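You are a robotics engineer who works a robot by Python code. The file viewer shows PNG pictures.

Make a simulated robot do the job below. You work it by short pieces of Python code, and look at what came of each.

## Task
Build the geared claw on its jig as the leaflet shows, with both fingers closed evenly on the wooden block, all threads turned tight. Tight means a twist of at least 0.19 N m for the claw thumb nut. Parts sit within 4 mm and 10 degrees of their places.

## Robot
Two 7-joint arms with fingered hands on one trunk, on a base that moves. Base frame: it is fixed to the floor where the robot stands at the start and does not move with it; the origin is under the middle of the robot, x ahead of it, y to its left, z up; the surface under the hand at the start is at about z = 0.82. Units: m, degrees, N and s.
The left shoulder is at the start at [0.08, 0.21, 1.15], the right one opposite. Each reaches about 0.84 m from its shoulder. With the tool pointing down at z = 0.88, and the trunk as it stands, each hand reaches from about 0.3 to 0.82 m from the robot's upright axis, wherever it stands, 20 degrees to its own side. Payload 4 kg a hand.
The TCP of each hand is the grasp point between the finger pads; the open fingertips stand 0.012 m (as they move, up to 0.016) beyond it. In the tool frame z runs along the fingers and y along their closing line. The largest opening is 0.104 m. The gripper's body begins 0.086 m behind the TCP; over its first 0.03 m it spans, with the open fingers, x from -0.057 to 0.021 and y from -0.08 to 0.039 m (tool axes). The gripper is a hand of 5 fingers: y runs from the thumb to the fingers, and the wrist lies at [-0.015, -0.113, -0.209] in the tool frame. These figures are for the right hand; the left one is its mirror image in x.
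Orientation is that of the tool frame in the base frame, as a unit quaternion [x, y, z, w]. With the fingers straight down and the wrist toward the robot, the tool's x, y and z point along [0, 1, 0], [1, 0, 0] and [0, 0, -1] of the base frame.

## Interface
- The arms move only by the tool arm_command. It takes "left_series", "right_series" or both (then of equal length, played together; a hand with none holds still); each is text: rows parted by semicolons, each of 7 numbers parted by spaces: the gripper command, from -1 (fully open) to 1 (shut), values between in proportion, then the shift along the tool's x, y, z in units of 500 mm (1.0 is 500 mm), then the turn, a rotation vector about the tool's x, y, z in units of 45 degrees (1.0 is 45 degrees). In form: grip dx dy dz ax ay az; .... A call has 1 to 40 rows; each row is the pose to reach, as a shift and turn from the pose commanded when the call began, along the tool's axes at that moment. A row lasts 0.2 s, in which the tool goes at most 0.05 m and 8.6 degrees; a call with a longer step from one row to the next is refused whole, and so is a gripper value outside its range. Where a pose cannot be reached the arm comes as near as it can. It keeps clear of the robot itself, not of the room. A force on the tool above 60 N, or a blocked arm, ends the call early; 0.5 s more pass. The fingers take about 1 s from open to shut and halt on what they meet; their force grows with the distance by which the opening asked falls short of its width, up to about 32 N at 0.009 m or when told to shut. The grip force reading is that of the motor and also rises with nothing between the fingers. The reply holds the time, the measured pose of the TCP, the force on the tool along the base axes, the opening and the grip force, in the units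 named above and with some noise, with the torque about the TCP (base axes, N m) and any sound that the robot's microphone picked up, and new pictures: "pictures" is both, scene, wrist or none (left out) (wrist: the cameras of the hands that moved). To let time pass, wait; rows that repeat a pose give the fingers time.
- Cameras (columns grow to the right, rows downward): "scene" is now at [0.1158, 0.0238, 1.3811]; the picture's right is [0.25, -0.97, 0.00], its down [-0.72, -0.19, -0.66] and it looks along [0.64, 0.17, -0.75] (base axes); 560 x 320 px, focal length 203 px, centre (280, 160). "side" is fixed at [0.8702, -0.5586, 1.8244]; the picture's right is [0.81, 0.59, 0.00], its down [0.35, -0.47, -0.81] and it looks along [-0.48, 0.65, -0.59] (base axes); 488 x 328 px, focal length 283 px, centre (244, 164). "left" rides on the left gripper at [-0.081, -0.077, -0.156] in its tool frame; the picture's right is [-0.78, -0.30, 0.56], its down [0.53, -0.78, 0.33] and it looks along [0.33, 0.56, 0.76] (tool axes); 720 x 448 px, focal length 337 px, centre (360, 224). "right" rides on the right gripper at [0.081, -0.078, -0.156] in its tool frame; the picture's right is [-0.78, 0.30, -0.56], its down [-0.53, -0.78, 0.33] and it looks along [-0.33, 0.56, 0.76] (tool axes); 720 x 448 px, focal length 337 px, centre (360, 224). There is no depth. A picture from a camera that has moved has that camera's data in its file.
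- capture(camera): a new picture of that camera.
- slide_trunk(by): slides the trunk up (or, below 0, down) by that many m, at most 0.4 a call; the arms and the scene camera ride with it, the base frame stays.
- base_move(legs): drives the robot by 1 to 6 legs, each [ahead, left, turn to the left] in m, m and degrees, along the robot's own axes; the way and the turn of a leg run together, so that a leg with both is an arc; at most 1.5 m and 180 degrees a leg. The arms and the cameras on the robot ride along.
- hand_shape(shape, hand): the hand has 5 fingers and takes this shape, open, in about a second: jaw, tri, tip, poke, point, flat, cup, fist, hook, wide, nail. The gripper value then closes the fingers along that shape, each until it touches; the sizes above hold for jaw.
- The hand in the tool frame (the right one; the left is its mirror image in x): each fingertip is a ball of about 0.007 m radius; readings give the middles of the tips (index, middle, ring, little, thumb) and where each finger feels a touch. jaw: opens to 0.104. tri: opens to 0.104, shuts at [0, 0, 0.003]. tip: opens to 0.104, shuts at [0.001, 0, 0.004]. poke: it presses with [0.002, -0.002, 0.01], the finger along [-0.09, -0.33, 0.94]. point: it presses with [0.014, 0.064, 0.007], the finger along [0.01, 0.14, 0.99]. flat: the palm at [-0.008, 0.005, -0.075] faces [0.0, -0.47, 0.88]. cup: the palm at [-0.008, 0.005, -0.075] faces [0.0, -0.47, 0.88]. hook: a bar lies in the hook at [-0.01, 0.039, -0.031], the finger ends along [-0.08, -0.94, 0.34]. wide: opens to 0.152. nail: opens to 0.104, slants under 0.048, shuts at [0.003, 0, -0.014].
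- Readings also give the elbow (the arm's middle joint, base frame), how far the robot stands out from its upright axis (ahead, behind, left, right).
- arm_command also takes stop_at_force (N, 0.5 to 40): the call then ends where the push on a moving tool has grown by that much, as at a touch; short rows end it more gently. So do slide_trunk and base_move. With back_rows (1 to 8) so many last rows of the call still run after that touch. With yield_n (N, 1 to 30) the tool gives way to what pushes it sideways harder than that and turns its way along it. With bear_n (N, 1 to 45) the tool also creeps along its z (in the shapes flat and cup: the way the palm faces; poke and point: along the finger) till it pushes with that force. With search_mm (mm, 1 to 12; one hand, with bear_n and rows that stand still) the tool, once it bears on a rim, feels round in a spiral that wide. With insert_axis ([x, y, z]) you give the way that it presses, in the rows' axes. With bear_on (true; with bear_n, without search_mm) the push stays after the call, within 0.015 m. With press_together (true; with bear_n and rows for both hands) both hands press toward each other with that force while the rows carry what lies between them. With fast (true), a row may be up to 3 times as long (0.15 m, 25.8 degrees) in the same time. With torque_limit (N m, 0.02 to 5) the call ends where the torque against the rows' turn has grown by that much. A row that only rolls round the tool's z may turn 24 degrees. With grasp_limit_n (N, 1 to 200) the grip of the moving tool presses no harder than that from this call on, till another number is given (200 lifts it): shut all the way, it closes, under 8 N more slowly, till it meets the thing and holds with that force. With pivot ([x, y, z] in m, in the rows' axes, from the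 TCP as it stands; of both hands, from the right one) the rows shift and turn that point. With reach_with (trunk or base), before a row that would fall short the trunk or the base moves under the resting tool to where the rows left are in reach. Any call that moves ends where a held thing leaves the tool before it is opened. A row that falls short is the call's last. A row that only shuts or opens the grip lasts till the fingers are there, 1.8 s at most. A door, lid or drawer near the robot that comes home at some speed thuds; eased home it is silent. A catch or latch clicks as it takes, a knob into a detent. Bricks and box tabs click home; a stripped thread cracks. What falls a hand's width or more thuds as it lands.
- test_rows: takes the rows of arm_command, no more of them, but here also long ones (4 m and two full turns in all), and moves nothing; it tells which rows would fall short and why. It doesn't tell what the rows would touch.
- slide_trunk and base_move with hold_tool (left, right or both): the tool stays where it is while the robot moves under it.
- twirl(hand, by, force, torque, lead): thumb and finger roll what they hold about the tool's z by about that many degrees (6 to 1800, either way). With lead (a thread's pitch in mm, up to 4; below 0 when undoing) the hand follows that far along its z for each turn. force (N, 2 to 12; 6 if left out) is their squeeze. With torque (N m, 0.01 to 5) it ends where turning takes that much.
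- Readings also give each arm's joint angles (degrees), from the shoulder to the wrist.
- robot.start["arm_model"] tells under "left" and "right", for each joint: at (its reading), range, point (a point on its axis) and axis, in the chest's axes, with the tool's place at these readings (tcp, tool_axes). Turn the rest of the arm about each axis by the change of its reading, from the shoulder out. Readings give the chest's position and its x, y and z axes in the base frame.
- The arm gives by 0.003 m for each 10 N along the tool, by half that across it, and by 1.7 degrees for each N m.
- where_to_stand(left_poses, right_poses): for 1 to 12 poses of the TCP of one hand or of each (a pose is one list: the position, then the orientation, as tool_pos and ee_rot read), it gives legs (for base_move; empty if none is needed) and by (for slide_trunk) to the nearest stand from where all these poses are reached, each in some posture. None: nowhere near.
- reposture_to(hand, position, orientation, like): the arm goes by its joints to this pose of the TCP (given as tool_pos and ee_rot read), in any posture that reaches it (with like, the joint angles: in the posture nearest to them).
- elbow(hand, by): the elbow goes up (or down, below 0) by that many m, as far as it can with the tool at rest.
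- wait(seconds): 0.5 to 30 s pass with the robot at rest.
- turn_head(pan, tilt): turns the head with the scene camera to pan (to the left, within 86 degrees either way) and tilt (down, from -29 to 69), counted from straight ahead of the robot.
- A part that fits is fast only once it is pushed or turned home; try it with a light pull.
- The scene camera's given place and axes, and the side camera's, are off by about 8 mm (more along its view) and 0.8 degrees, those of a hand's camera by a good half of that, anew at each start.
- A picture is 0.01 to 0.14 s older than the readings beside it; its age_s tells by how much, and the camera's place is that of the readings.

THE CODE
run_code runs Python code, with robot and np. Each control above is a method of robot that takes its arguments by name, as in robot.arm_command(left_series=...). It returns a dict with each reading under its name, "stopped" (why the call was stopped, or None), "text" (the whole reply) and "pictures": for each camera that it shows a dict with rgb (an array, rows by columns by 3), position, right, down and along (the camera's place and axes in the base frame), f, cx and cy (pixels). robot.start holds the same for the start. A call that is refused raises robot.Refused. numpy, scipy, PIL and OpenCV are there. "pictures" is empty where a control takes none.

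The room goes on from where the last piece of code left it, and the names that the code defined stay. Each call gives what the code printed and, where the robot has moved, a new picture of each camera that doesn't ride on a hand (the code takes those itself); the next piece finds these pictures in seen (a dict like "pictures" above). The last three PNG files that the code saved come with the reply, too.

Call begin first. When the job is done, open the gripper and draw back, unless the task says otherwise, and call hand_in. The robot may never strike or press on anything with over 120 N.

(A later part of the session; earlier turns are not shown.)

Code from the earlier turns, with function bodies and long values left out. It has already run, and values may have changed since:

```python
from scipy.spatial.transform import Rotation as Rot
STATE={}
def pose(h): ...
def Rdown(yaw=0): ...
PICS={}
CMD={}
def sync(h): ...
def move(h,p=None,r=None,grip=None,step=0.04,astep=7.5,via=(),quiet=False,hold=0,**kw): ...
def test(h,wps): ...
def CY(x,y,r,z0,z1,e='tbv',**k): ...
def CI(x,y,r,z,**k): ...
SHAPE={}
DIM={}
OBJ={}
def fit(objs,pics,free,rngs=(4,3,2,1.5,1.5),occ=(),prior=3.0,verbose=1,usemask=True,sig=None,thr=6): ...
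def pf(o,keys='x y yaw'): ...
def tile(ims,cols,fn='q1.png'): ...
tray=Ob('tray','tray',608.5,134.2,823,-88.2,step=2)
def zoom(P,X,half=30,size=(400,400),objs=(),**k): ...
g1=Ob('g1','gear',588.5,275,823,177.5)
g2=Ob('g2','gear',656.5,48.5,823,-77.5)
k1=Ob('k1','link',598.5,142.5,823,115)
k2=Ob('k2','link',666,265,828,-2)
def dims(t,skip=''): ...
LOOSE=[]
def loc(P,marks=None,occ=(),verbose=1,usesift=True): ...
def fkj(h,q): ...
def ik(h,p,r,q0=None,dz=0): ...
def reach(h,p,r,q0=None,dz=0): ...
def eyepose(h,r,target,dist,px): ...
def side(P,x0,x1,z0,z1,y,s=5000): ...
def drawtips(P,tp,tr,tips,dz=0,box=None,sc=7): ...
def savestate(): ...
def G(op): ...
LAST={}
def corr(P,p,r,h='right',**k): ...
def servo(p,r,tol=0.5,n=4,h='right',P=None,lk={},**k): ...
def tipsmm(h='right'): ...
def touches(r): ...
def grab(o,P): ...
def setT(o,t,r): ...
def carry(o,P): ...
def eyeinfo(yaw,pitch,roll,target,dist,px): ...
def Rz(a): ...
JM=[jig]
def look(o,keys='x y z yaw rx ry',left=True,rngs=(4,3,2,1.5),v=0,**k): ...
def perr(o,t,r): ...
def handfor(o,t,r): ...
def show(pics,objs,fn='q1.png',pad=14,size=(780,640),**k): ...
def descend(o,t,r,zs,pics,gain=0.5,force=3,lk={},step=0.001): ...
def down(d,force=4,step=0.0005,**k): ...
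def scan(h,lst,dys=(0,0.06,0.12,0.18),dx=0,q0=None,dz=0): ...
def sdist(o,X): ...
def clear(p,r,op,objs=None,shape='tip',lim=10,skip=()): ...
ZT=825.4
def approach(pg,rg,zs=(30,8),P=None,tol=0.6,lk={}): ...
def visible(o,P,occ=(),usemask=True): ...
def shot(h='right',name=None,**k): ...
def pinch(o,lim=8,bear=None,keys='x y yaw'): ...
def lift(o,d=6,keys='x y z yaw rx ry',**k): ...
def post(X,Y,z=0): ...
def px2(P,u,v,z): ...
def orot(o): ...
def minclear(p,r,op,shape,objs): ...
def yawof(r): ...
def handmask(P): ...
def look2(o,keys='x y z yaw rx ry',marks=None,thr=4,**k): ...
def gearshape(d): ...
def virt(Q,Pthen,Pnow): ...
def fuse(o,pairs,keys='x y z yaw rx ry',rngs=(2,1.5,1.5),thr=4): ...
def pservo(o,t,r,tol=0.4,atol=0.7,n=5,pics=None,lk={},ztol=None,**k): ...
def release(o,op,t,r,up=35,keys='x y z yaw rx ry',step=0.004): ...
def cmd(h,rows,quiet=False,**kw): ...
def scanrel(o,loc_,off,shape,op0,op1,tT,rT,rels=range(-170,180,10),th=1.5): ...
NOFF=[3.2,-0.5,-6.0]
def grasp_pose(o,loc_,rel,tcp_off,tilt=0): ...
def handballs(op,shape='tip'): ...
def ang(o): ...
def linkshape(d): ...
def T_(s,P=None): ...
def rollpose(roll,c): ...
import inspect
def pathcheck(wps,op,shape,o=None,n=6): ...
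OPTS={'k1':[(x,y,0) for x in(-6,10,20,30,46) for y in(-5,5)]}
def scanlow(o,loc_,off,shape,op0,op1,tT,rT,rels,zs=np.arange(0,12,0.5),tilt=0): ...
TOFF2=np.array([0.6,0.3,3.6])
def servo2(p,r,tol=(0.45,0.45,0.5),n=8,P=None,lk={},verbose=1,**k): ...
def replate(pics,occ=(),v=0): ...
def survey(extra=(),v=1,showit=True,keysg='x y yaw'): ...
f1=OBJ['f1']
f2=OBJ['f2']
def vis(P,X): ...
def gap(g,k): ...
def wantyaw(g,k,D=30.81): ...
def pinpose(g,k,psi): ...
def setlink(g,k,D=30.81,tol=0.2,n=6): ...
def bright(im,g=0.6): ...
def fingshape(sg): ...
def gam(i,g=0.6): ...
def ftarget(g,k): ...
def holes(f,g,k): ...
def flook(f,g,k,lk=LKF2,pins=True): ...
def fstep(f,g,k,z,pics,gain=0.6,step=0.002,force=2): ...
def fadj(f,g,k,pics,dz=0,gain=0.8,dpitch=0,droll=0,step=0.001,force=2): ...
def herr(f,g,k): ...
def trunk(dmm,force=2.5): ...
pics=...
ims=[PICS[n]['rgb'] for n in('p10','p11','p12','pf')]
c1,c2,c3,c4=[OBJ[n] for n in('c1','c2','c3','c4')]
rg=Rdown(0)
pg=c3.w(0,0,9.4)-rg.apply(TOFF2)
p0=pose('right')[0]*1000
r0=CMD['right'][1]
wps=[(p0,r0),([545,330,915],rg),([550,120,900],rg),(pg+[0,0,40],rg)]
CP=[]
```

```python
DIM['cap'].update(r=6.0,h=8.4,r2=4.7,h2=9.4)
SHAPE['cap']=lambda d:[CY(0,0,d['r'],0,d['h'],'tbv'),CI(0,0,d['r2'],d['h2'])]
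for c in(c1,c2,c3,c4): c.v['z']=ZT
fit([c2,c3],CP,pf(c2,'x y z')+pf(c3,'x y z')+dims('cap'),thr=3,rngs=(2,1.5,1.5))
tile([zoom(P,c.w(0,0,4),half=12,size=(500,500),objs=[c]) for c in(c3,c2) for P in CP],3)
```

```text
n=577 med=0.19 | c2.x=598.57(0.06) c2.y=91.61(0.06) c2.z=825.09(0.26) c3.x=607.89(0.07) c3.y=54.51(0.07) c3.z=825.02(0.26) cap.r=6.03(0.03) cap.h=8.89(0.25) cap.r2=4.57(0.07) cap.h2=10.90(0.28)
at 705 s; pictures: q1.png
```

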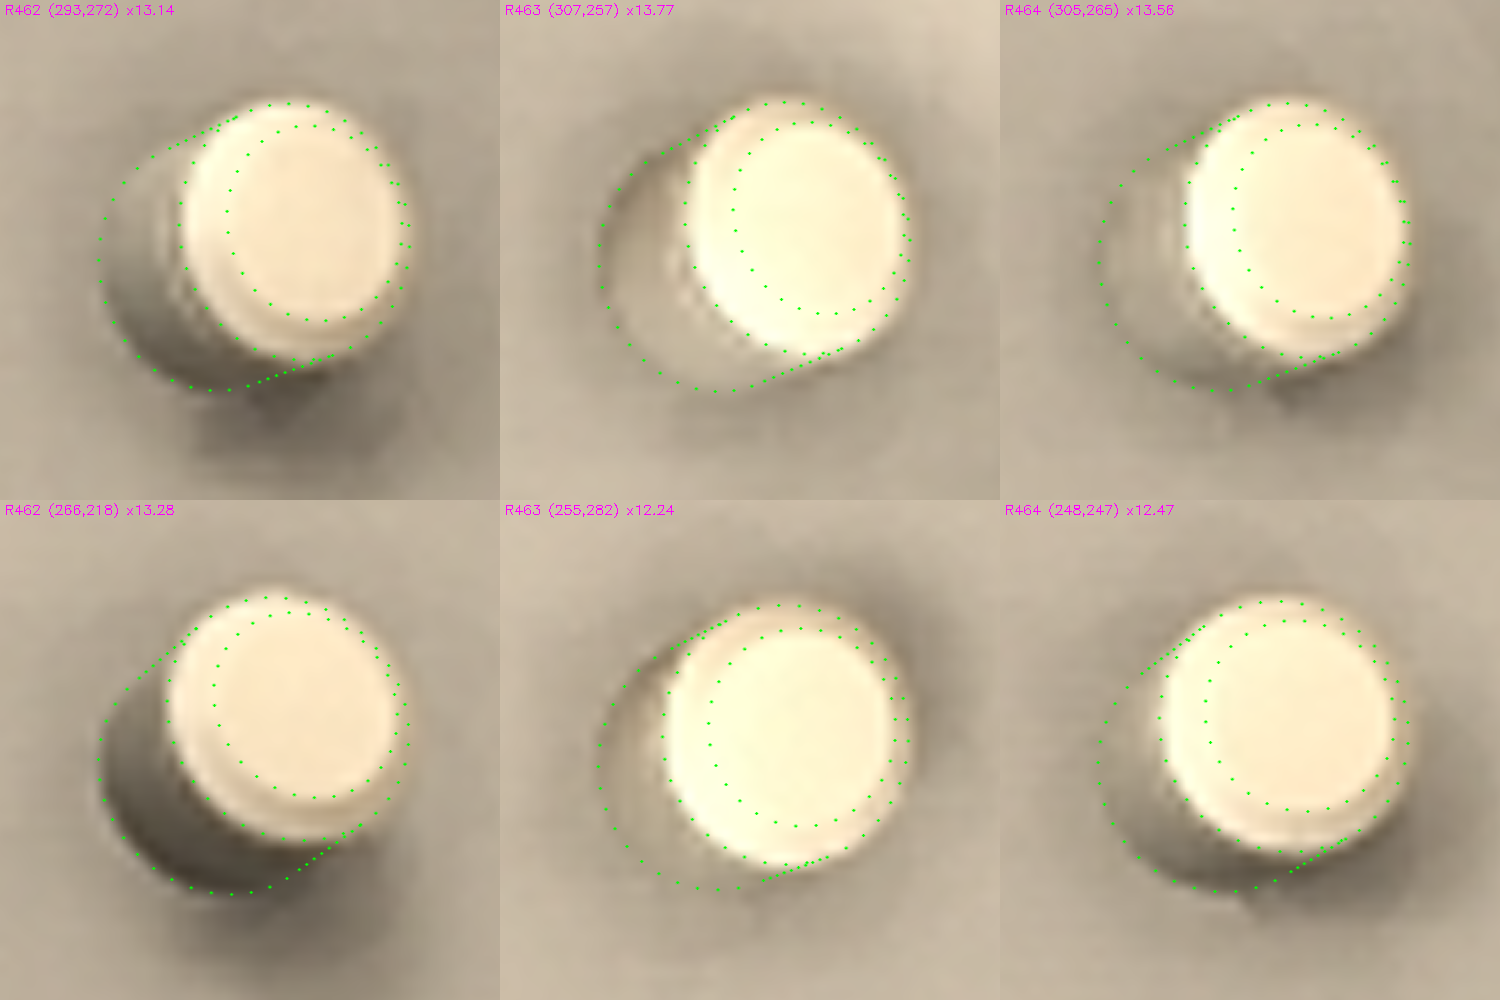

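```python
DIM['cap'].update(h=8.6,h2=10.6,r2=4.57)
for c in(c1,c2,c3,c4): c.v['z']=ZT-0.1
def trunk(dmm,force=2.5,v=0):
    c={h:CMD[h] for h in('left','right')};z0=trunk.z if hasattr(trunk,'z') else None
    r=robot.slide_trunk(by=dmm/1000,**({'stop_at_force':force} if force else {}))
    STATE.update({k:v_ for k,v_ in r.items() if k.startswith(('left','right'))})
    L=[l for l in r['text'].split('\n') if any(w in l for w in('stop','sound','hear','click'))]
    if L or v: print(L,'F',r['right_force'])
    if r.get('stopped'):
        sync('right');sync('left')
    else:
        for h in c: CMD[h]=(c[h][0]+[0,0,dmm/1000],c[h][1])
    return r
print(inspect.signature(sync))
def pickround(o,yaw,zball,op=21,lim=3.5,off=TOFF2,touch=False):
    rg=Rdown(yaw);pg=np.array([o.v['x'],o.v['y'],o.v['z']+zball])-rg.apply(off)
    if GRIP_OP[0]!=op: move('right',grip=G(op),hold=1,quiet=True)
    P=servo2(pg+[0,0,16],rg,tol=(1,1,1.5),lk=dict(occ=[o]),step=0.006)
    fit([o],[P],pf(o,'x y'),thr=3,rngs=(3,2,1.5),occ=[q for q in LOOSE if q is not o]);pg=np.array([o.v['x'],o.v['y'],o.v['z']+zball])-rg.apply(off)
    P=servo2(pg+[0,0,3],rg,tol=(0.35,0.35,1.3),P=P,lk=dict(occ=[o]),step=0.003,n=12)
    dz=pg[2]-P['vp'][2]*1000
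    trunk(dz,2.0,1);P=shot(occ=[o],verbose=0);print('at',np.round(P['vp']*1000-pg,2),touches(robot.wait(seconds=0.5)))
    return P,dz
GRIP_OP=[21]
P,dz=pickround(c3,0,9.2)
tile([zoom(P,c3.w(0,0,4),half=25,size=(700,700),objs=[c3])],1)
```

```text
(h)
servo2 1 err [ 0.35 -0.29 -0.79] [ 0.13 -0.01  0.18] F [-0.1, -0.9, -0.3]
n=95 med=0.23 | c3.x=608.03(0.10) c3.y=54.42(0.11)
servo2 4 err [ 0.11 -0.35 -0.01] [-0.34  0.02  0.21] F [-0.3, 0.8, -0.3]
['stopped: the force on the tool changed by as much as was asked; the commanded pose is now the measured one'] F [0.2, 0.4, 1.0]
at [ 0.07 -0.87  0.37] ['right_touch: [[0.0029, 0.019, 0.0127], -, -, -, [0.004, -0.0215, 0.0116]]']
at 711 s; pictures: scene, side, q1.png
```

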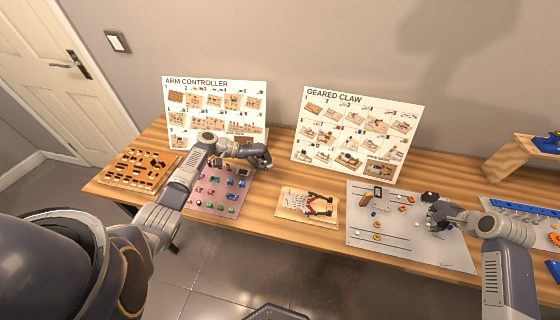

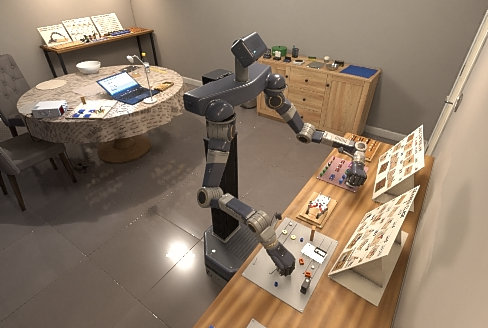

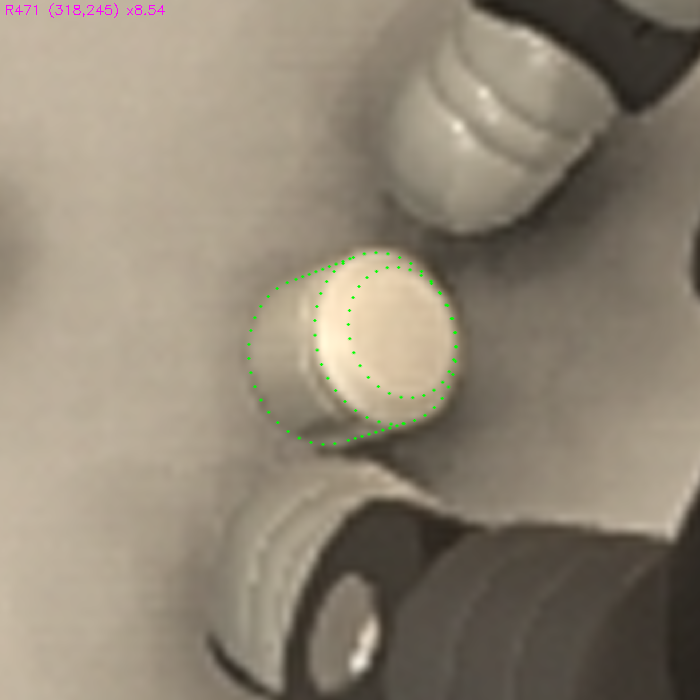

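```python
P=pinch(c3,3.5,keys='x y')
trunk(4,None)
r=robot.wait(seconds=1.0);print(r['right_opening'],r['right_grasp_force'],touches(r))
P=shot(occ=[c3],verbose=0);carry(c3,P);im=zoom(P,c3.w(0,0,4),half=25,size=(700,700),objs=[c3])
fit([c3],[P],pf(c3,'x y z rx ry'),thr=3,sig=dict(z=0.7,rx=6,ry=6));grab(c3,P)
tile([im,zoom(P,c3.w(0,0,4),half=25,size=(700,700),objs=[c3])],2)
```

```text
R t=712 p=[0.6086 0.0513 0.8385] yaw=0.2 z=[-0.001 -0.004 -1.   ] F=[-1.0, 0.0, 1.4] T=[0.0, 0.0, 0.01] op=0.0086 gf=3.5
[[0.9, 10.9, 3.6], [-8.5, -3.5, -49.9], [-0.3, -11.6, 2.6]] ['right_touch: [[0.0022, 0.0065, 0.0043], -, -, -, [0.0014, -0.0093, 0.0067]]']
loc R472: edges 2036 (0.21) pts 0 (0.00) tool=[607.76  52.75 838.55] sd=[0.06 0.05 0.07] | -meas [-0.8  1.5  0.1] [-0.08 -0.02  0.04] | -cmd [-0.8  1.3  0.1] [-0.08 -0.02  0.04]
n=74 med=0.22 | c3.x=608.29(0.12) c3.y=55.00(0.10)
in hand [ 2.32  0.54 13.24] x-axis angle 90.21 tilt [-0.32 -0.06]
0.0059 2.5 ['right_touch: [[0.0025, 0.0063, 0.0038], -, -, -, [0.002, -0.006, 0.0032]]']
n=75 med=0.19 | c3.x=608.23(0.43) c3.y=56.61(0.39) c3.z=828.97(0.66) c3.rx=-0.08(1.42) c3.ry=-0.87(1.83)
in hand [ 3.63  0.56 13.24] x-axis angle 90.21 tilt [-0.24 -0.9 ]
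at 714 s; pictures: scene, side, q1.png
```

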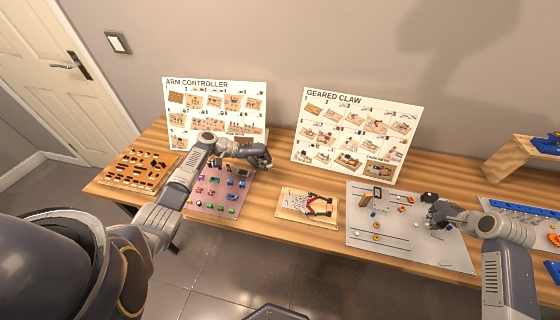

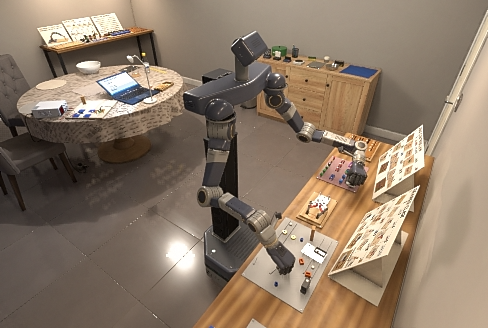

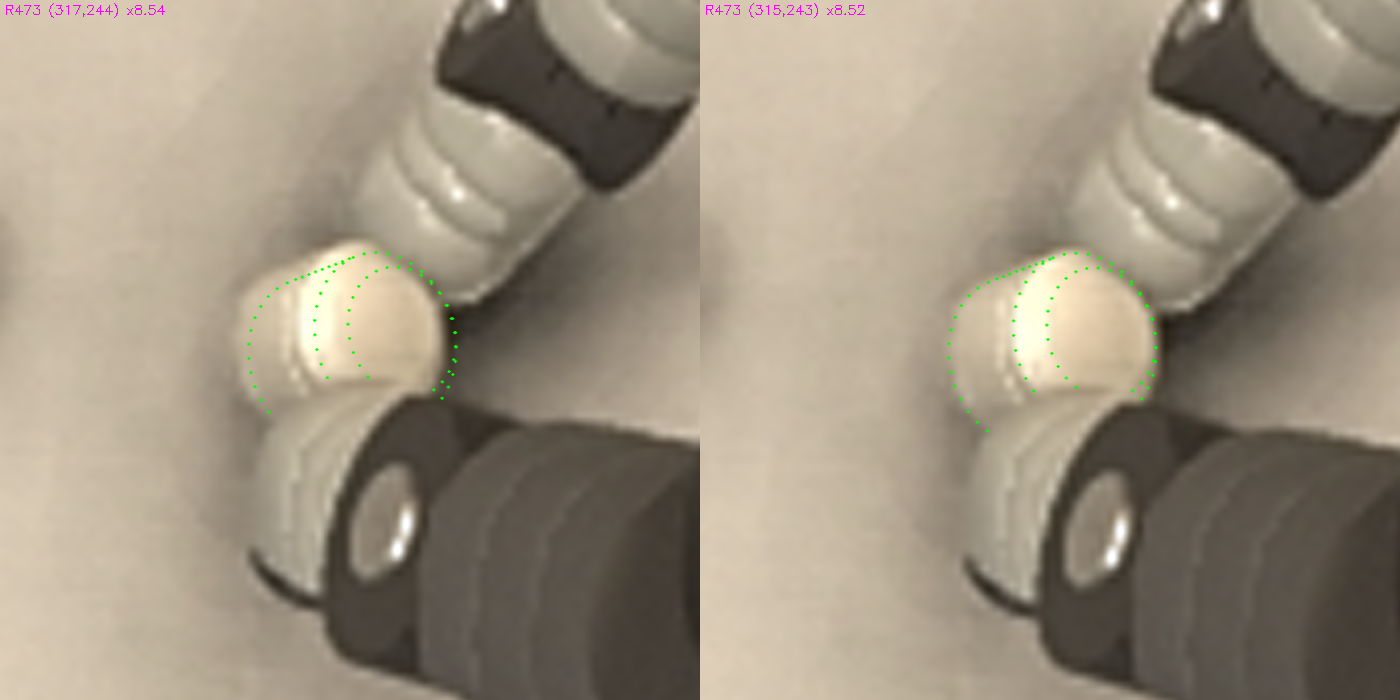

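```python
trunk(-3.7,None)
move('right',grip=G(21),hold=2,quiet=True)
trunk(5,None)
P=shot(occ=[c3],verbose=0);c3.v.update(z=ZT-0.1,rx=0,ry=0);fit([c3],[P],pf(c3,'x y'),thr=3,rngs=(6,4,3,2,1.5))
tile([zoom(P,c3.w(0,0,4),half=25,size=(700,700),objs=[c3])],1)
```

```text
n=101 med=0.18 | c3.x=608.37(0.09) c3.y=56.48(0.10)
at 717 s; pictures: scene, side, q1.png
```

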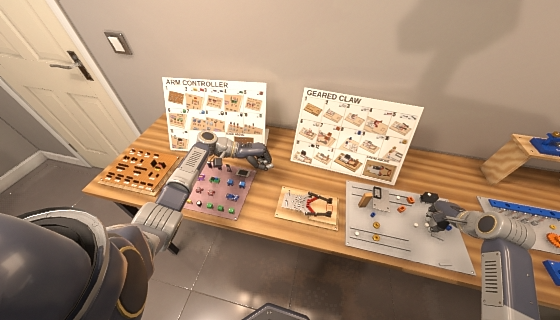

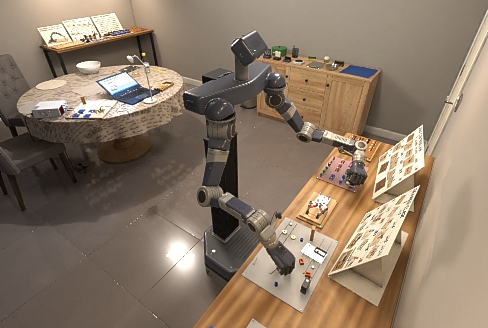

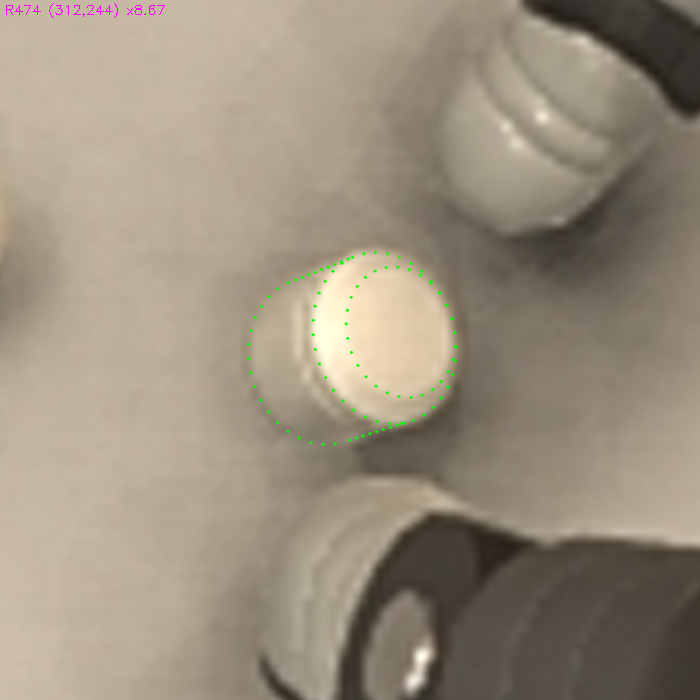

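```python
TOFF3=np.array([0.3,0.0,3.6])
def pickround(o,yaw,zball,off=TOFF3,first=True,xt=0.25,rg=None):
    rg=rg or Rdown(yaw);tp=lambda:np.array([o.v['x'],o.v['y'],o.v['z']+zball])-rg.apply(off)
    P=None
    if first:
        P=servo2(tp()+[0,0,16],rg,tol=(1,1,1.5),lk=dict(occ=[o]),step=0.006)
        fit([o],[P],pf(o,'x y'),thr=3,rngs=(3,2,1.5),occ=[q for q in LOOSE if q is not o])
    pg=tp()
    for i in range(6):
        P=servo2(pg+[0,0,4],rg,tol=(0.3,0.3,1.5),P=P,lk=dict(occ=[o]),step=0.003,n=3,verbose=0)
        e=rg.inv().apply(P['vp']*1000-pg-[0,0,4])
        if abs(e[0])<xt and abs(e[1])<0.6 and abs(e[2])<1.6: break
    dz=pg[2]-P['vp'][2]*1000
    trunk(dz,None,1);P=shot(occ=[o],verbose=0);print('at (tool axes)',np.round(rg.inv().apply(P['vp']*1000-pg),2),touches(robot.wait(seconds=0.5)))
    return P,dz
def watch(o,n=3,dt=2.0,keys='x y rx ry',**k):
    for i in range(n):
        r=robot.wait(seconds=dt);STATE.update({k_:v_ for k_,v_ in r.items() if k_.startswith(('left','right'))})
        P=shot(occ=[o],verbose=0);carry(o,P);fit([o],[P],pf(o,keys),thr=3,sig=dict(z=0.5,rx=5,ry=5),verbose=0);print(r['right_opening'],r['right_grasp_force'],end=' ');grab(o,P)
    return P
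P,dz=pickround(c3,0,9.6,first=False)
P=pinch(c3,3.5,keys='x y')
trunk(2,None)
P=watch(c3,4,1.5)
tile([zoom(P,c3.w(0,0,4),half=25,size=(700,700),objs=[c3])],1)
```

```text
[] F [0.7, 0.0, 1.3]
at (tool axes) [-0.69  0.28 -0.4 ] ['right_touch: [-, -, -, -, [0.0037, -0.0216, 0.0129]]']
R t=722 p=[0.6089 0.0552 0.8388] yaw=0.2 z=[-0.001 -0.004 -1.   ] F=[-1.1, 1.5, 1.6] T=[-0.03, 0.02, 0.03] op=0.0058 gf=3.2
[[1.0, 11.1, 4.0], [-8.8, -2.3, -52.7], [0.0, -10.7, 2.5]] ['right_touch: [[0.0013, 0.0073, 0.0052], -, -, -, [0.0015, -0.0053, 0.0037]]']
loc R479: edges 2120 (0.20) pts 0 (0.00) tool=[608.44  55.51 838.95] sd=[0.05 0.04 0.07] | -meas [-0.5  0.3  0.2] [-0.07 -0.05  0.03] | -cmd [-1.2  1.1 -0.1] [-0.36 -0.01  0.22]
n=72 med=0.28 | c3.x=609.35(0.13) c3.y=58.07(0.11)
in hand [ 2.63  0.93 13.64] x-axis angle 90.20 tilt [-0.31 -0.03]
0.0061 3.1 in hand [ 2.89  1.17 13.64] x-axis angle 90.20 tilt [-0.26 -0.27]
0.0056 2.9 in hand [ 3.76  1.11 13.63] x-axis angle 90.21 tilt [-0.94 -1.29]
0.0053 3.2 in hand [ 3.18  1.19 13.63] x-axis angle 90.20 tilt [ 0.26 -2.25]
0.0052 3.1 in hand [ 3.19  1.24 13.63] x-axis angle 90.20 tilt [ 0.24 -2.61]
at 728 s; pictures: scene, side, q1.png
```

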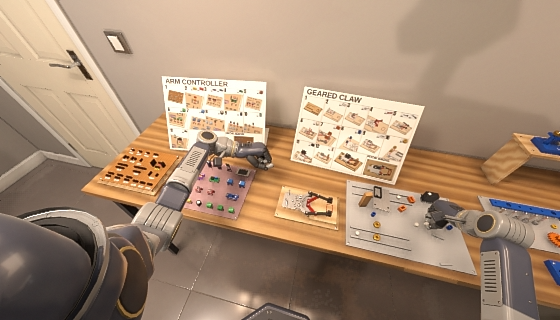

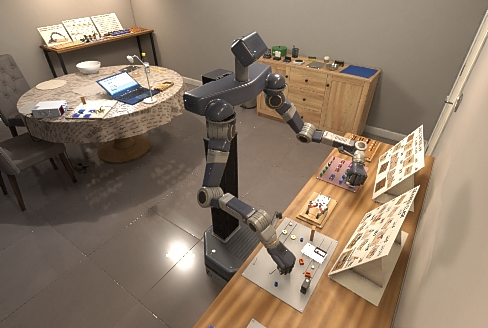

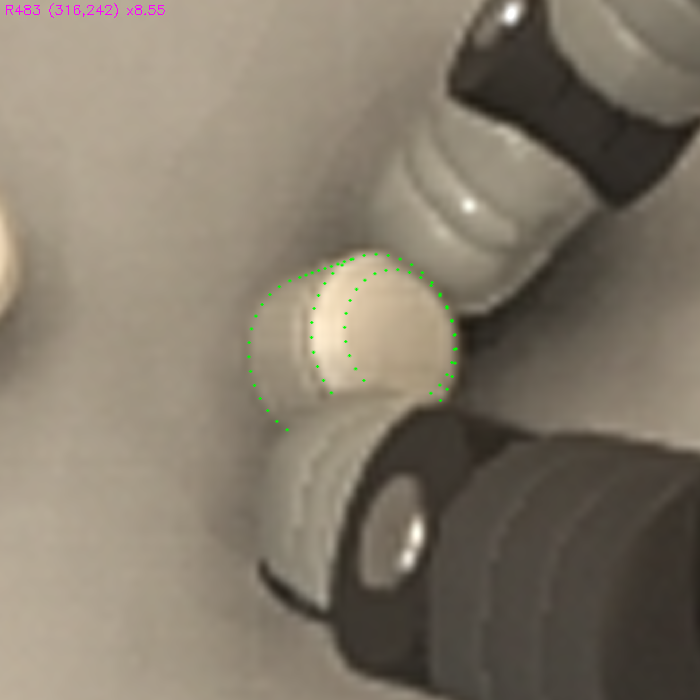

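```python
trunk(-1.8,None)
move('right',grip=G(21),hold=2,quiet=True)
trunk(5,None)
move('right',CMD['right'][0]+[0,0,0.03],step=0.01,quiet=True)
r=robot.hand_shape(shape='nail',hand='right');STATE.update({k:v for k,v in r.items() if k.startswith(('left','right'))});print(r['text'][:200],r['right_shape'])
move('right',grip=G(22),hold=3)
P=shot(occ=[c3],verbose=0);c3.v.update(z=ZT-0.1,rx=0,ry=0);fit([c3],[P],pf(c3,'x y'),thr=3,rngs=(6,4,3,2,1.5))
print([l for l in r['text'].split('\n') if 'trunk' in l])
NOFF=np.array(NOFF,float)
for y in range(-30,31,10):
    rg=Rdown(y);pg=c3.w(0,0,0.3)-rg.apply(NOFF);print(y,minclear(pg,rg,22,'nail',[o for o in OBJ.values() if o not in(tray,c3)]))
def pinpos(i):
    o=[g1,k1,g2,k2][i];X=o.w(40,0,0);X[2]=848.1+5.5;return X
for i in range(4):
    print(i,[(y,)+minclear(pinpos(i)+[0,0,0.5]-Rdown(y).apply(NOFF),Rdown(y),20,'nail',[o for o in JM if o is not [g1,k1,g2,k2][i] and o is not [f2,f2,f1,f1][i]]) for y in range(-60,61,20)])
```

```text
clock: 733.4
left_tool_pos: [0.6554, 0.6165, 0.89]
left_ee_rot: [0.926, 0.23, -0.072, 0.292]
left_force: [-1.0, 0.5, 0.2]
left_ft_torque: [0.0, 0.01, 0.01]
left_opening: 0.0001
left_grasp_force: 0.1
l nail
R t=736 p=[0.6084 0.0559 0.8739] yaw=0.2 z=[-0.001 -0.004 -1.   ] F=[0.2, 0.5, 0.3] T=[0.0, 0.0, 0.02] op=0.0225 gf=0.1
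n=97 med=0.28 | c3.x=609.20(0.11) c3.y=58.56(0.11)
['trunk travel left (down, up): [-0.62, 0.22]']
-30 (np.float64(9.7), 'c2:thumb')
-20 (np.float64(14.0), 'c2:thumb')
-10 (np.float64(17.6), 'c2:thumb')
0 (np.float64(20.7), 'c2:thumb')
10 (np.float64(22.4), 's2:little')
20 (np.float64(24.6), 'd2:index')
30 (np.float64(23.1), 'c2:index')
0 [(-60, np.float64(-0.6), 'k1:index'), (-40, np.float64(7.6), 'k1:index'), (-20, np.float64(2.8), 'k1:index'), (0, np.float64(-0.1), 'k1:index'), (20, np.float64(1.2), 'k1:index'), (40, np.float64(5.2), 'plate:index'), (60, np.float64(4.4), 'plate:index')]
1 [(-60, np.float64(0.8), 'g1:thumb'), (-40, np.float64(8.8), 'g1:thumb'), (-20, np.float64(13.1), 'jig:index'), (0, np.float64(13.1), 'jig:index'), (20, np.float64(10.1), 'k2:index'), (40, np.float64(5.1), 'plate:index'), (60, np.float64(4.6), 'plate:index')]
2 [(-60, np.float64(8.0), 'plate:thumb'), (-40, np.float64(7.0), 'plate:thumb'), (-20, np.float64(3.7), 'k2:thumb'), (0, np.float64(1.4), 'k2:thumb'), (20, np.float64(3.2), 'k2:thumb'), (40, np.float64(7.7), 'k2:thumb'), (60, np.float64(1.2), 'k2:thumb')]
3 [(-60, np.float64(8.2), 'plate:thumb'), (-40, np.float64(6.8), 'k1:thumb'), (-20, np.float64(8.3), 'k1:thumb'), (0, np.float64(13.2), 'jig:index'), (20, np.float64(13.2), 'jig:index'), (40, np.float64(10.6), 'g2:index'), (60, np.float64(1.7), 'g2:index')]
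at 736 s; pictures: scene, side
```

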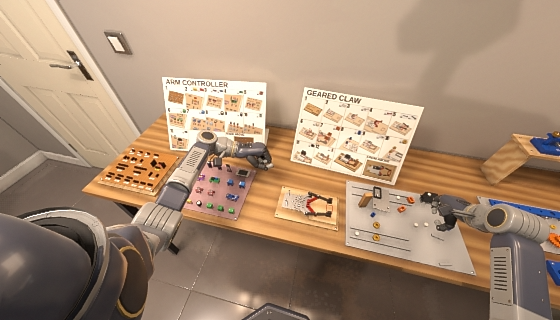

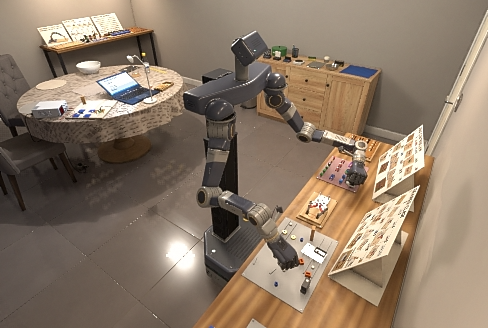

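```python
P,dz=pickround(c3,0,2.0,off=NOFF,first=True,xt=0.5)
im0=zoom(P,c3.w(0,0,4),half=25,size=(700,700),objs=[c3])
P=pinch(c3,5,keys='x y')
trunk(3,None)
P=watch(c3,3,1.5)
tile([im0,zoom(P,c3.w(0,0,4),half=25,size=(700,700),objs=[c3])],2)
```

```text
servo2 1 err [ 0.11  0.27 -0.33] [ 0.21  0.24 -0.24] F [-0.3, 0.8, -0.4]
n=98 med=0.24 | c3.x=609.28(0.10) c3.y=58.39(0.10)
[] F [0.2, 0.9, -0.1]
at (tool axes) [ 0.5  -0.14  0.52] []
R t=742 p=[0.6092 0.0556 0.8204] yaw=0.0 z=[ 0.001 -0.001 -1.   ] F=[-0.5, 0.3, 1.0] T=[-0.03, 0.01, 0.02] op=0.0081 gf=5.0
[[3.2, 10.7, -14.2], [-7.8, -3.1, -52.4], [3.3, -12.5, -16.1]] ['right_touch: [[0.0036, 0.0043, -0.0126], -, -, -, [0.0025, -0.0076, -0.0143]]']
loc R490: edges 1859 (0.21) pts 0 (0.00) tool=[609.56  55.32 821.5 ] sd=[0.05 0.04 0.06] | -meas [ 0.4 -0.3  1.1] [ 0.02 -0.01 -0.01] | -cmd [-1.2  1.  -0.8] [-0.2  -0.04 -0.01]
n=62 med=0.36 | c3.x=609.26(0.14) c3.y=58.31(0.11)
in hand [ 2.99 -0.3  -3.8 ] x-axis angle 89.98 tilt [-0.06  0.09]
0.0064 4.8 in hand [ 4.09 -0.86 -3.8 ] x-axis angle 90.01 tilt [-0.81 -3.61]
0.0054 5.0 in hand [ 4.79 -1.75 -3.8 ] x-axis angle 90.00 tilt [-0.63 -2.57]
0.0054 5.4 in hand [ 4.79 -1.78 -3.8 ] x-axis angle 90.00 tilt [-0.56 -2.07]
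at 748 s; pictures: scene, side, q1.png
```

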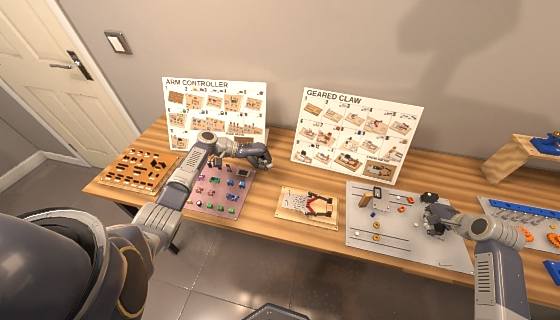

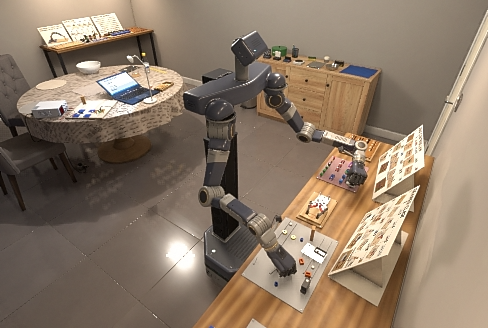

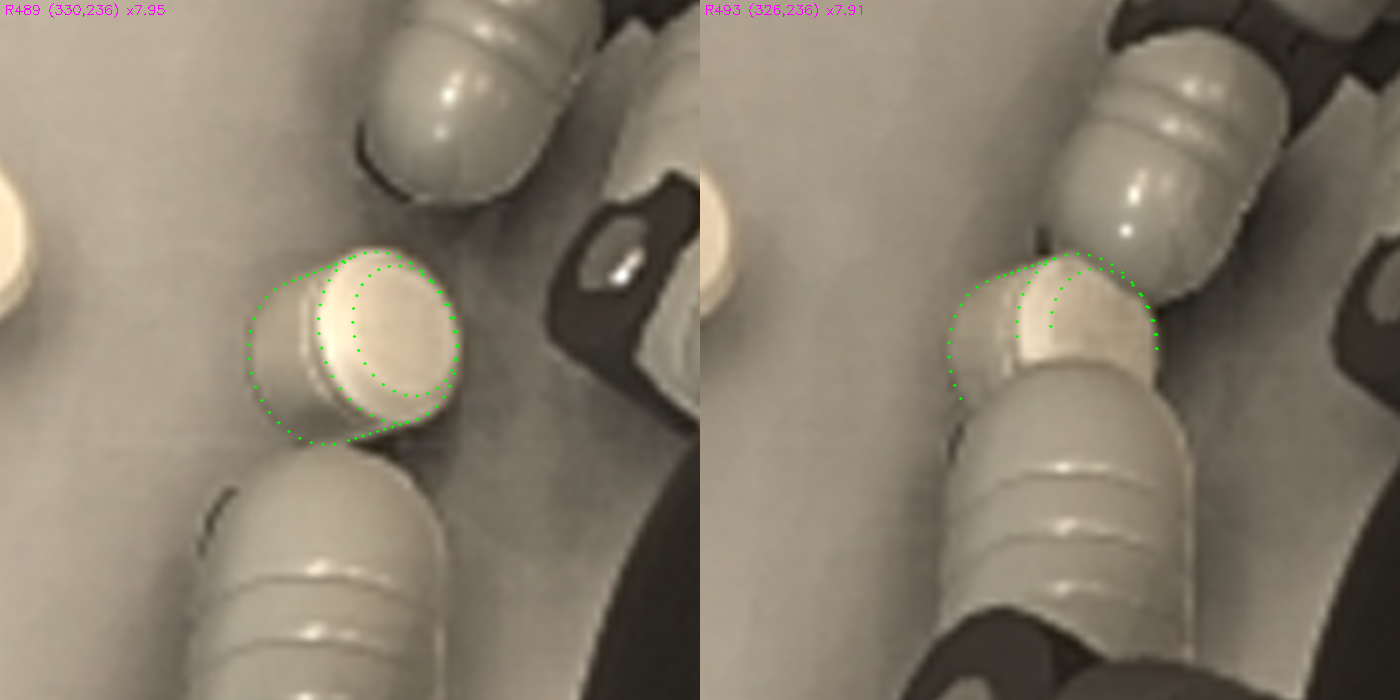

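```python
move('right',grip=G(22),hold=2,quiet=True)
P=shot(occ=[c3],verbose=0);c3.v.update(z=ZT-0.1,rx=0,ry=0);fit([c3],[P],pf(c3,'x y'),thr=3,rngs=(6,4,3,2,1.5))
P,dz=pickround(c3,0,0.6,off=NOFF,first=False,xt=0.4)
r=move('right',hold=3,bear_n=3);print(touches(r))
P=shot(occ=[c3],verbose=0);print(P['vr'].inv().apply(c3.w(0,0,0)-P['vp']*1000))
P=pinch(c3,5,bear=3,keys='x y')
sync('right')
```

```text
n=102 med=0.21 | c3.x=608.71(0.09) c3.y=58.69(0.09)
[] F [-0.2, 0.6, 0.4]
at (tool axes) [0.04 0.02 0.07] ['right_touch: [[0.0061, 0.0141, -0.0063], -, -, -, -]']
R t=753 p=[0.61   0.0558 0.8209] yaw=-0.1 z=[ 0.006 -0.    -1.   ] F=[2.4, -0.4, 3.2] T=[0.03, -0.06, -0.02] op=0.0221 gf=0.0
['right_touch: [[0.0055, 0.0138, -0.007], -, -, -, -]']
[ 2.7983 -0.6043 -6.1956]
R t=754 p=[0.6104 0.0558 0.8192] yaw=-0.1 z=[ 0.003 -0.    -1.   ] F=[-0.6, -0.3, 2.2] T=[-0.02, -0.01, -0.02] op=0.0100 gf=5.3
[[4.4, 9.7, -14.8], [-8.3, -3.6, -51.0], [3.4, -12.5, -15.4]] ['right_touch: [[0.0055, 0.0089, -0.0117], -, -, -, [0.0029, -0.0068, -0.016]]']
loc R499: edges 1830 (0.21) pts 0 (0.00) tool=[609.55  55.43 818.58] sd=[0.05 0.04 0.06] | -meas [-0.8 -0.4 -0.6] [-0.04  0.    0.03] | -cmd [-0.8 -0.4 -0.6] [-0.04  0.    0.03]
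n=78 med=0.24 | c3.x=609.85(0.11) c3.y=58.61(0.10)
in hand [ 3.18  0.31 -6.72] x-axis angle 89.93 tilt [-0.04  0.16]
at 754 s; pictures: scene, side
```

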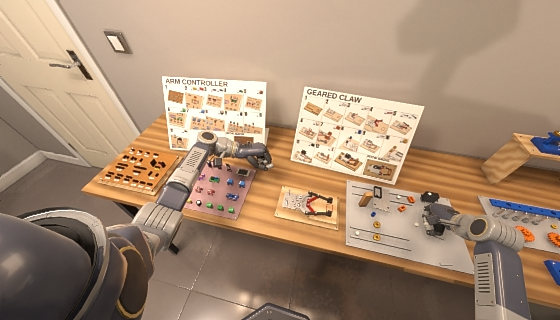

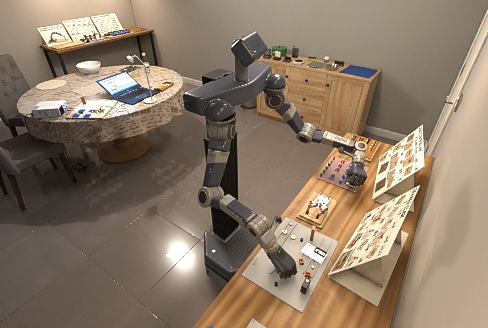

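```python
move('right',CMD['right'][0]+[0,0,0.005],step=0.003,hold=1)
P=watch(c3,4,1.5,keys='x y rx ry')
print(touches(robot.wait(seconds=0.5)),tipsmm())
tile([zoom(P,c3.w(0,0,4),half=25,size=(700,700),objs=[c3])],1)
```

```text
R t=755 p=[0.6089 0.056  0.8226] yaw=0.0 z=[ 0.003  0.    -1.   ] F=[0.3, 0.8, -0.1] T=[-0.04, 0.01, 0.0] op=0.0079 gf=4.9
0.0079 4.9 in hand [ 3.86 -0.71 -6.72] x-axis angle 89.95 tilt [-1.07 -1.64]
0.0079 4.8 in hand [ 3.87 -0.69 -6.72] x-axis angle 89.96 tilt [-1.28 -1.95]
0.0079 5.2 in hand [ 3.87 -0.68 -6.72] x-axis angle 89.96 tilt [-1.23 -2.03]
0.0082 4.9 in hand [ 3.59 -0.43 -6.72] x-axis angle 89.94 tilt [-0.47 -0.35]
['right_touch: [[0.0042, 0.0052, -0.0135], -, -, -, [0.0028, -0.0068, -0.0152]]'] [[3.9, 9.6, -14.0], [-8.0, -2.3, -56.8], [2.5, -13.3, -15.5]]
at 761 s; pictures: scene, side, q1.png
```

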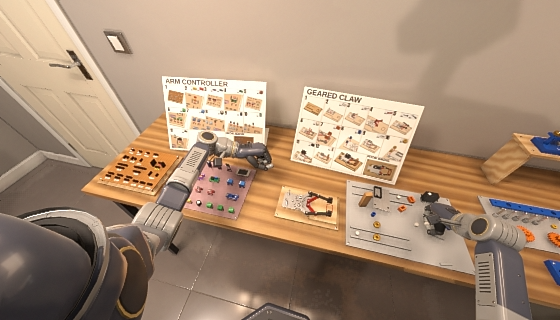

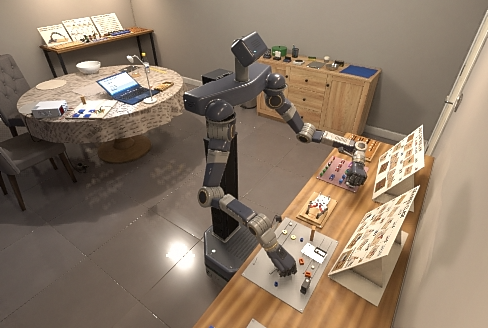

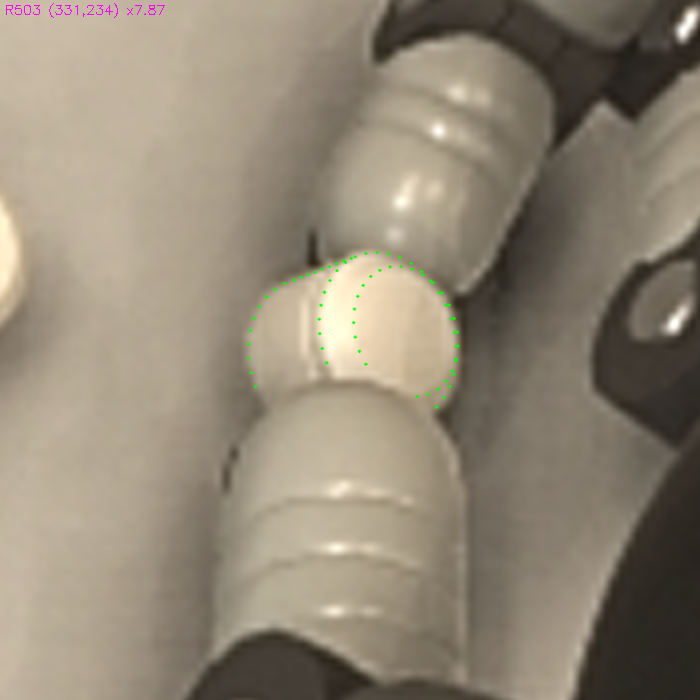

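```python
for c in(c1,c2,c3,c4): OPTS[c.name]=[(x,y,0) for x,y in((6,0),(-6,0),(0,6),(0,-6))]
def look3(o,keys='x y z rx ry',sig=dict(x=1,y=1,z=1,rx=3,ry=3),thr=3,rngs=(4,3,2,1.5)):
    P=shot(occ=[o],verbose=0,marks=JM+[tray]);carry(o,P);Q=shot('left',occ=[o],verbose=0,marks=JM)
    LAST['fit']=fit([o],[P,Q],pf(o,keys),rngs=rngs,occ=JM,verbose=0,thr=thr,sig=sig)
    t,Rm=o.T();o.held=(P['vr'].inv().apply(t-P['vp']*1000),P['vr'].inv()*Rot.from_matrix(Rm))
    return [P,Q]
rg=Rdown(0);tc=pinpos(3)
pk=tc-rg.apply(c3.held[0])
p0=pose('right')[0]*1000;r0=CMD['right'][1]
wps=[(p0,r0),(p0+[0,0,20],r0),([548,100,845],r0),([540,290,848],r0),([560,335,872],rg),([590,400,872],rg),(pk+[0,0,18],rg)]
pathcheck(wps,10,'nail',c3)
print(test('right',[(np.array(p)/1000,r) for p,r in wps[1:]]))
```

```text
[609.  56. 842.] 0 hand (np.float64(4.2), 'tray:index') part (np.float64(4.1), 'tray')
[548 100 845] 0 hand (np.float64(17.4), 'c2:index') part (np.float64(18.7), 'c2')
[540 290 848] 0 hand (np.float64(17.0), 'n1:index') part (np.float64(18.2), 'n1')
[560 335 872] 0 hand (np.float64(22.6), 'c1:thumb') part (np.float64(23.1), 'tray')
[590 400 872] 0 hand (np.float64(11.5), 'f1:index') part (np.float64(13.9), 'f1')
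[609. 420. 865.] 0 hand (np.float64(14.7), 'k2:index') part (np.float64(12.7), 'k2')
every row is in reach
right fingertips at the last pose, as now bent (base frame): [[0.618, 0.424, 0.878], [0.605, 0.412, 0.921], [0.603, 0.395, 0.928], [0.602, 0.383, 0.933], [0.595, 0.423, 0.88]]
at 761 s; pictures: scene, side
```

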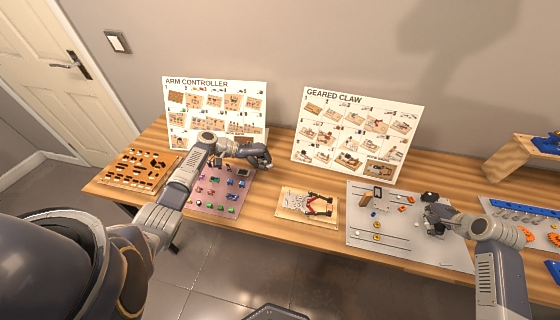

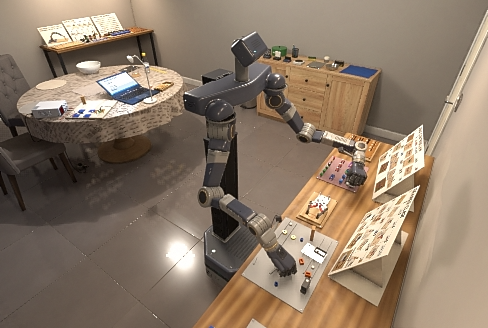

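```python
for i,(p,r) in enumerate(wps[1:]):
    res=move('right',np.array(p)/1000,r,step=0.007 if i==0 else 0.02,astep=5,quiet=True,hold=1 if i==len(wps)-2 else 0);print(STATE['right_opening'],end=' ')
look3(c3);pics=look3(c3);grab(c3,pics[0]);print(perr(c3,tc,Rz(c3.v['yaw'])),LAST['fit'])
tile([zoom(P,c3.w(0,0,-3),half=22,size=(760,700),objs=[c3,k2],usemask=True) for P in pics],2)
```

```text
0.0082 0.0074 0.0075 R t=768 p=[0.5524 0.3231 0.868 ] yaw=0.0 z=[ 0.004 -0.001 -1.   ] F=[0.2, -0.5, 0.5] T=[-0.01, 0.03, 0.02] op=0.0000 gf=3.5 STOP: stopped in row 3 (right hand): the held thing left the tool; the commanded pose is now the measured one
Traceback (most recent call last):
  File "code163", line 3, in <module>
    res=move('right',np.array(p)/1000,r,step=0.007 if i==0 else 0.02,astep=5,quiet=True,hold=1 if i==len(wps)-2 else 0);print(STATE['right_opening'],end=' ')
  File "code74", line 7, in cmd
    if r.get('stopped') and 'left the tool' in r['stopped']: raise RuntimeError('lost the part')
                                                             ^^^^^^^^^^^^^^^^^^^^^^^^^^^^^^^^^^^
RuntimeError: lost the part
at 768 s; pictures: scene, side
```

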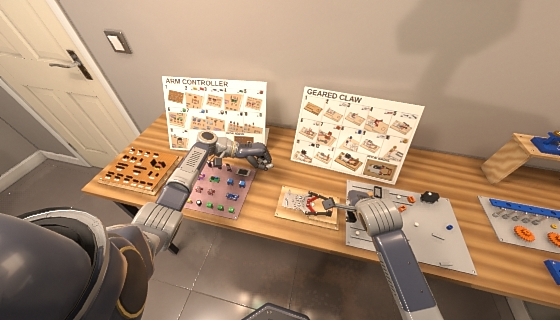

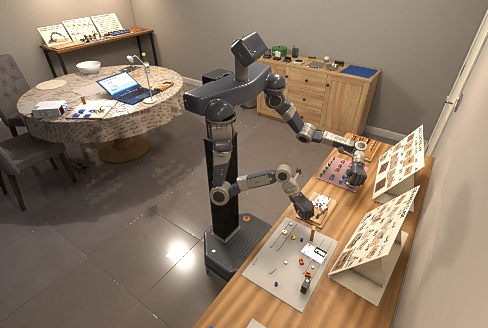

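```python
sync('right')
move('right',CMD['right'][0]+[0,-0.03,0.03],step=0.02,hold=1,quiet=True)
P=shot(verbose=0);Q=shot('left',marks=JM+[tray],verbose=0)
tile([P['rgb'],Q['rgb']],1)
```

```text
at 769 s; pictures: scene, side, q1.png
```

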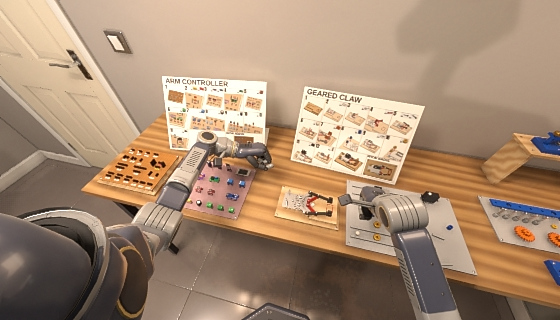

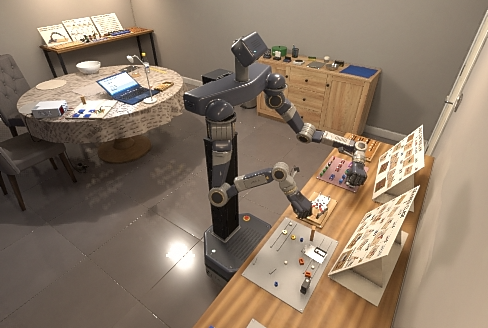

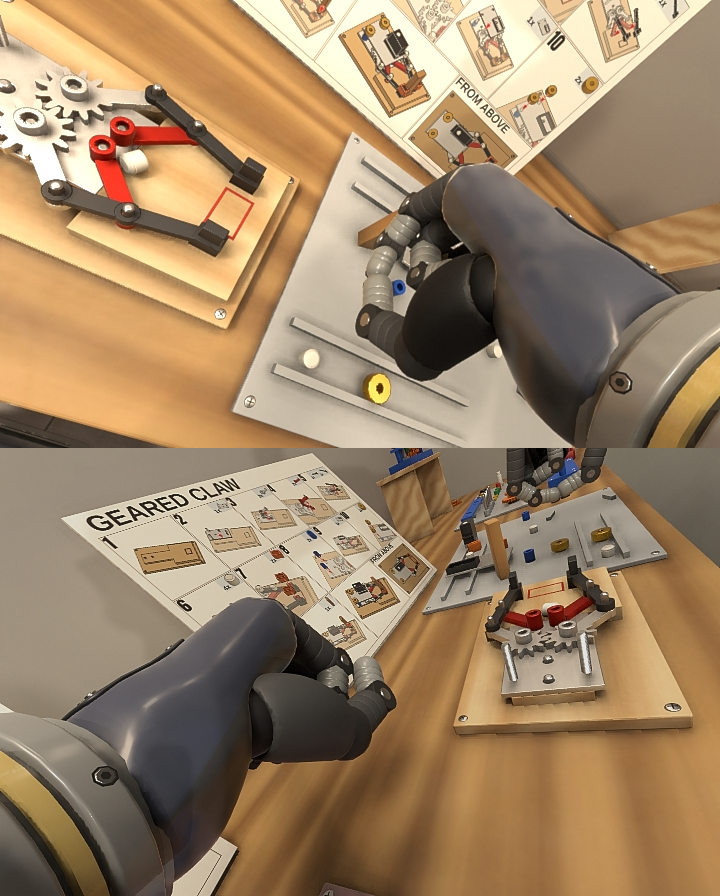

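```python
move('right',CMD['right'][0]+[0,0,0.02],step=0.02,quiet=True)
r=robot.hand_shape(shape='tri',hand='right');STATE.update({k:v for k,v in r.items() if k.startswith(('left','right'))})
move('right',grip=G(22),hold=2,quiet=True)
X=post(97,0,5);CP=[]
for y,off in ((20,[45,10,55]),(80,[45,10,55])):
    r=Rdown(y);move('right',(X-r.apply(off))/1000,r,step=0.025,hold=1,quiet=True)
    pics=survey(showit=False,v=0);CP+=pics
tile([zoom(P,X,half=22,size=(520,520)) for P in CP],2)
```

```text
angles g1 -40.88 k1 -41.18 | g2 41.46 k2 42.50
pin gaps near 30.79 far 30.40
angles g1 -40.54 k1 -41.08 | g2 41.59 k2 42.46
pin gaps near 30.57 far 30.47
at 777 s; pictures: scene, side, q1.png
```

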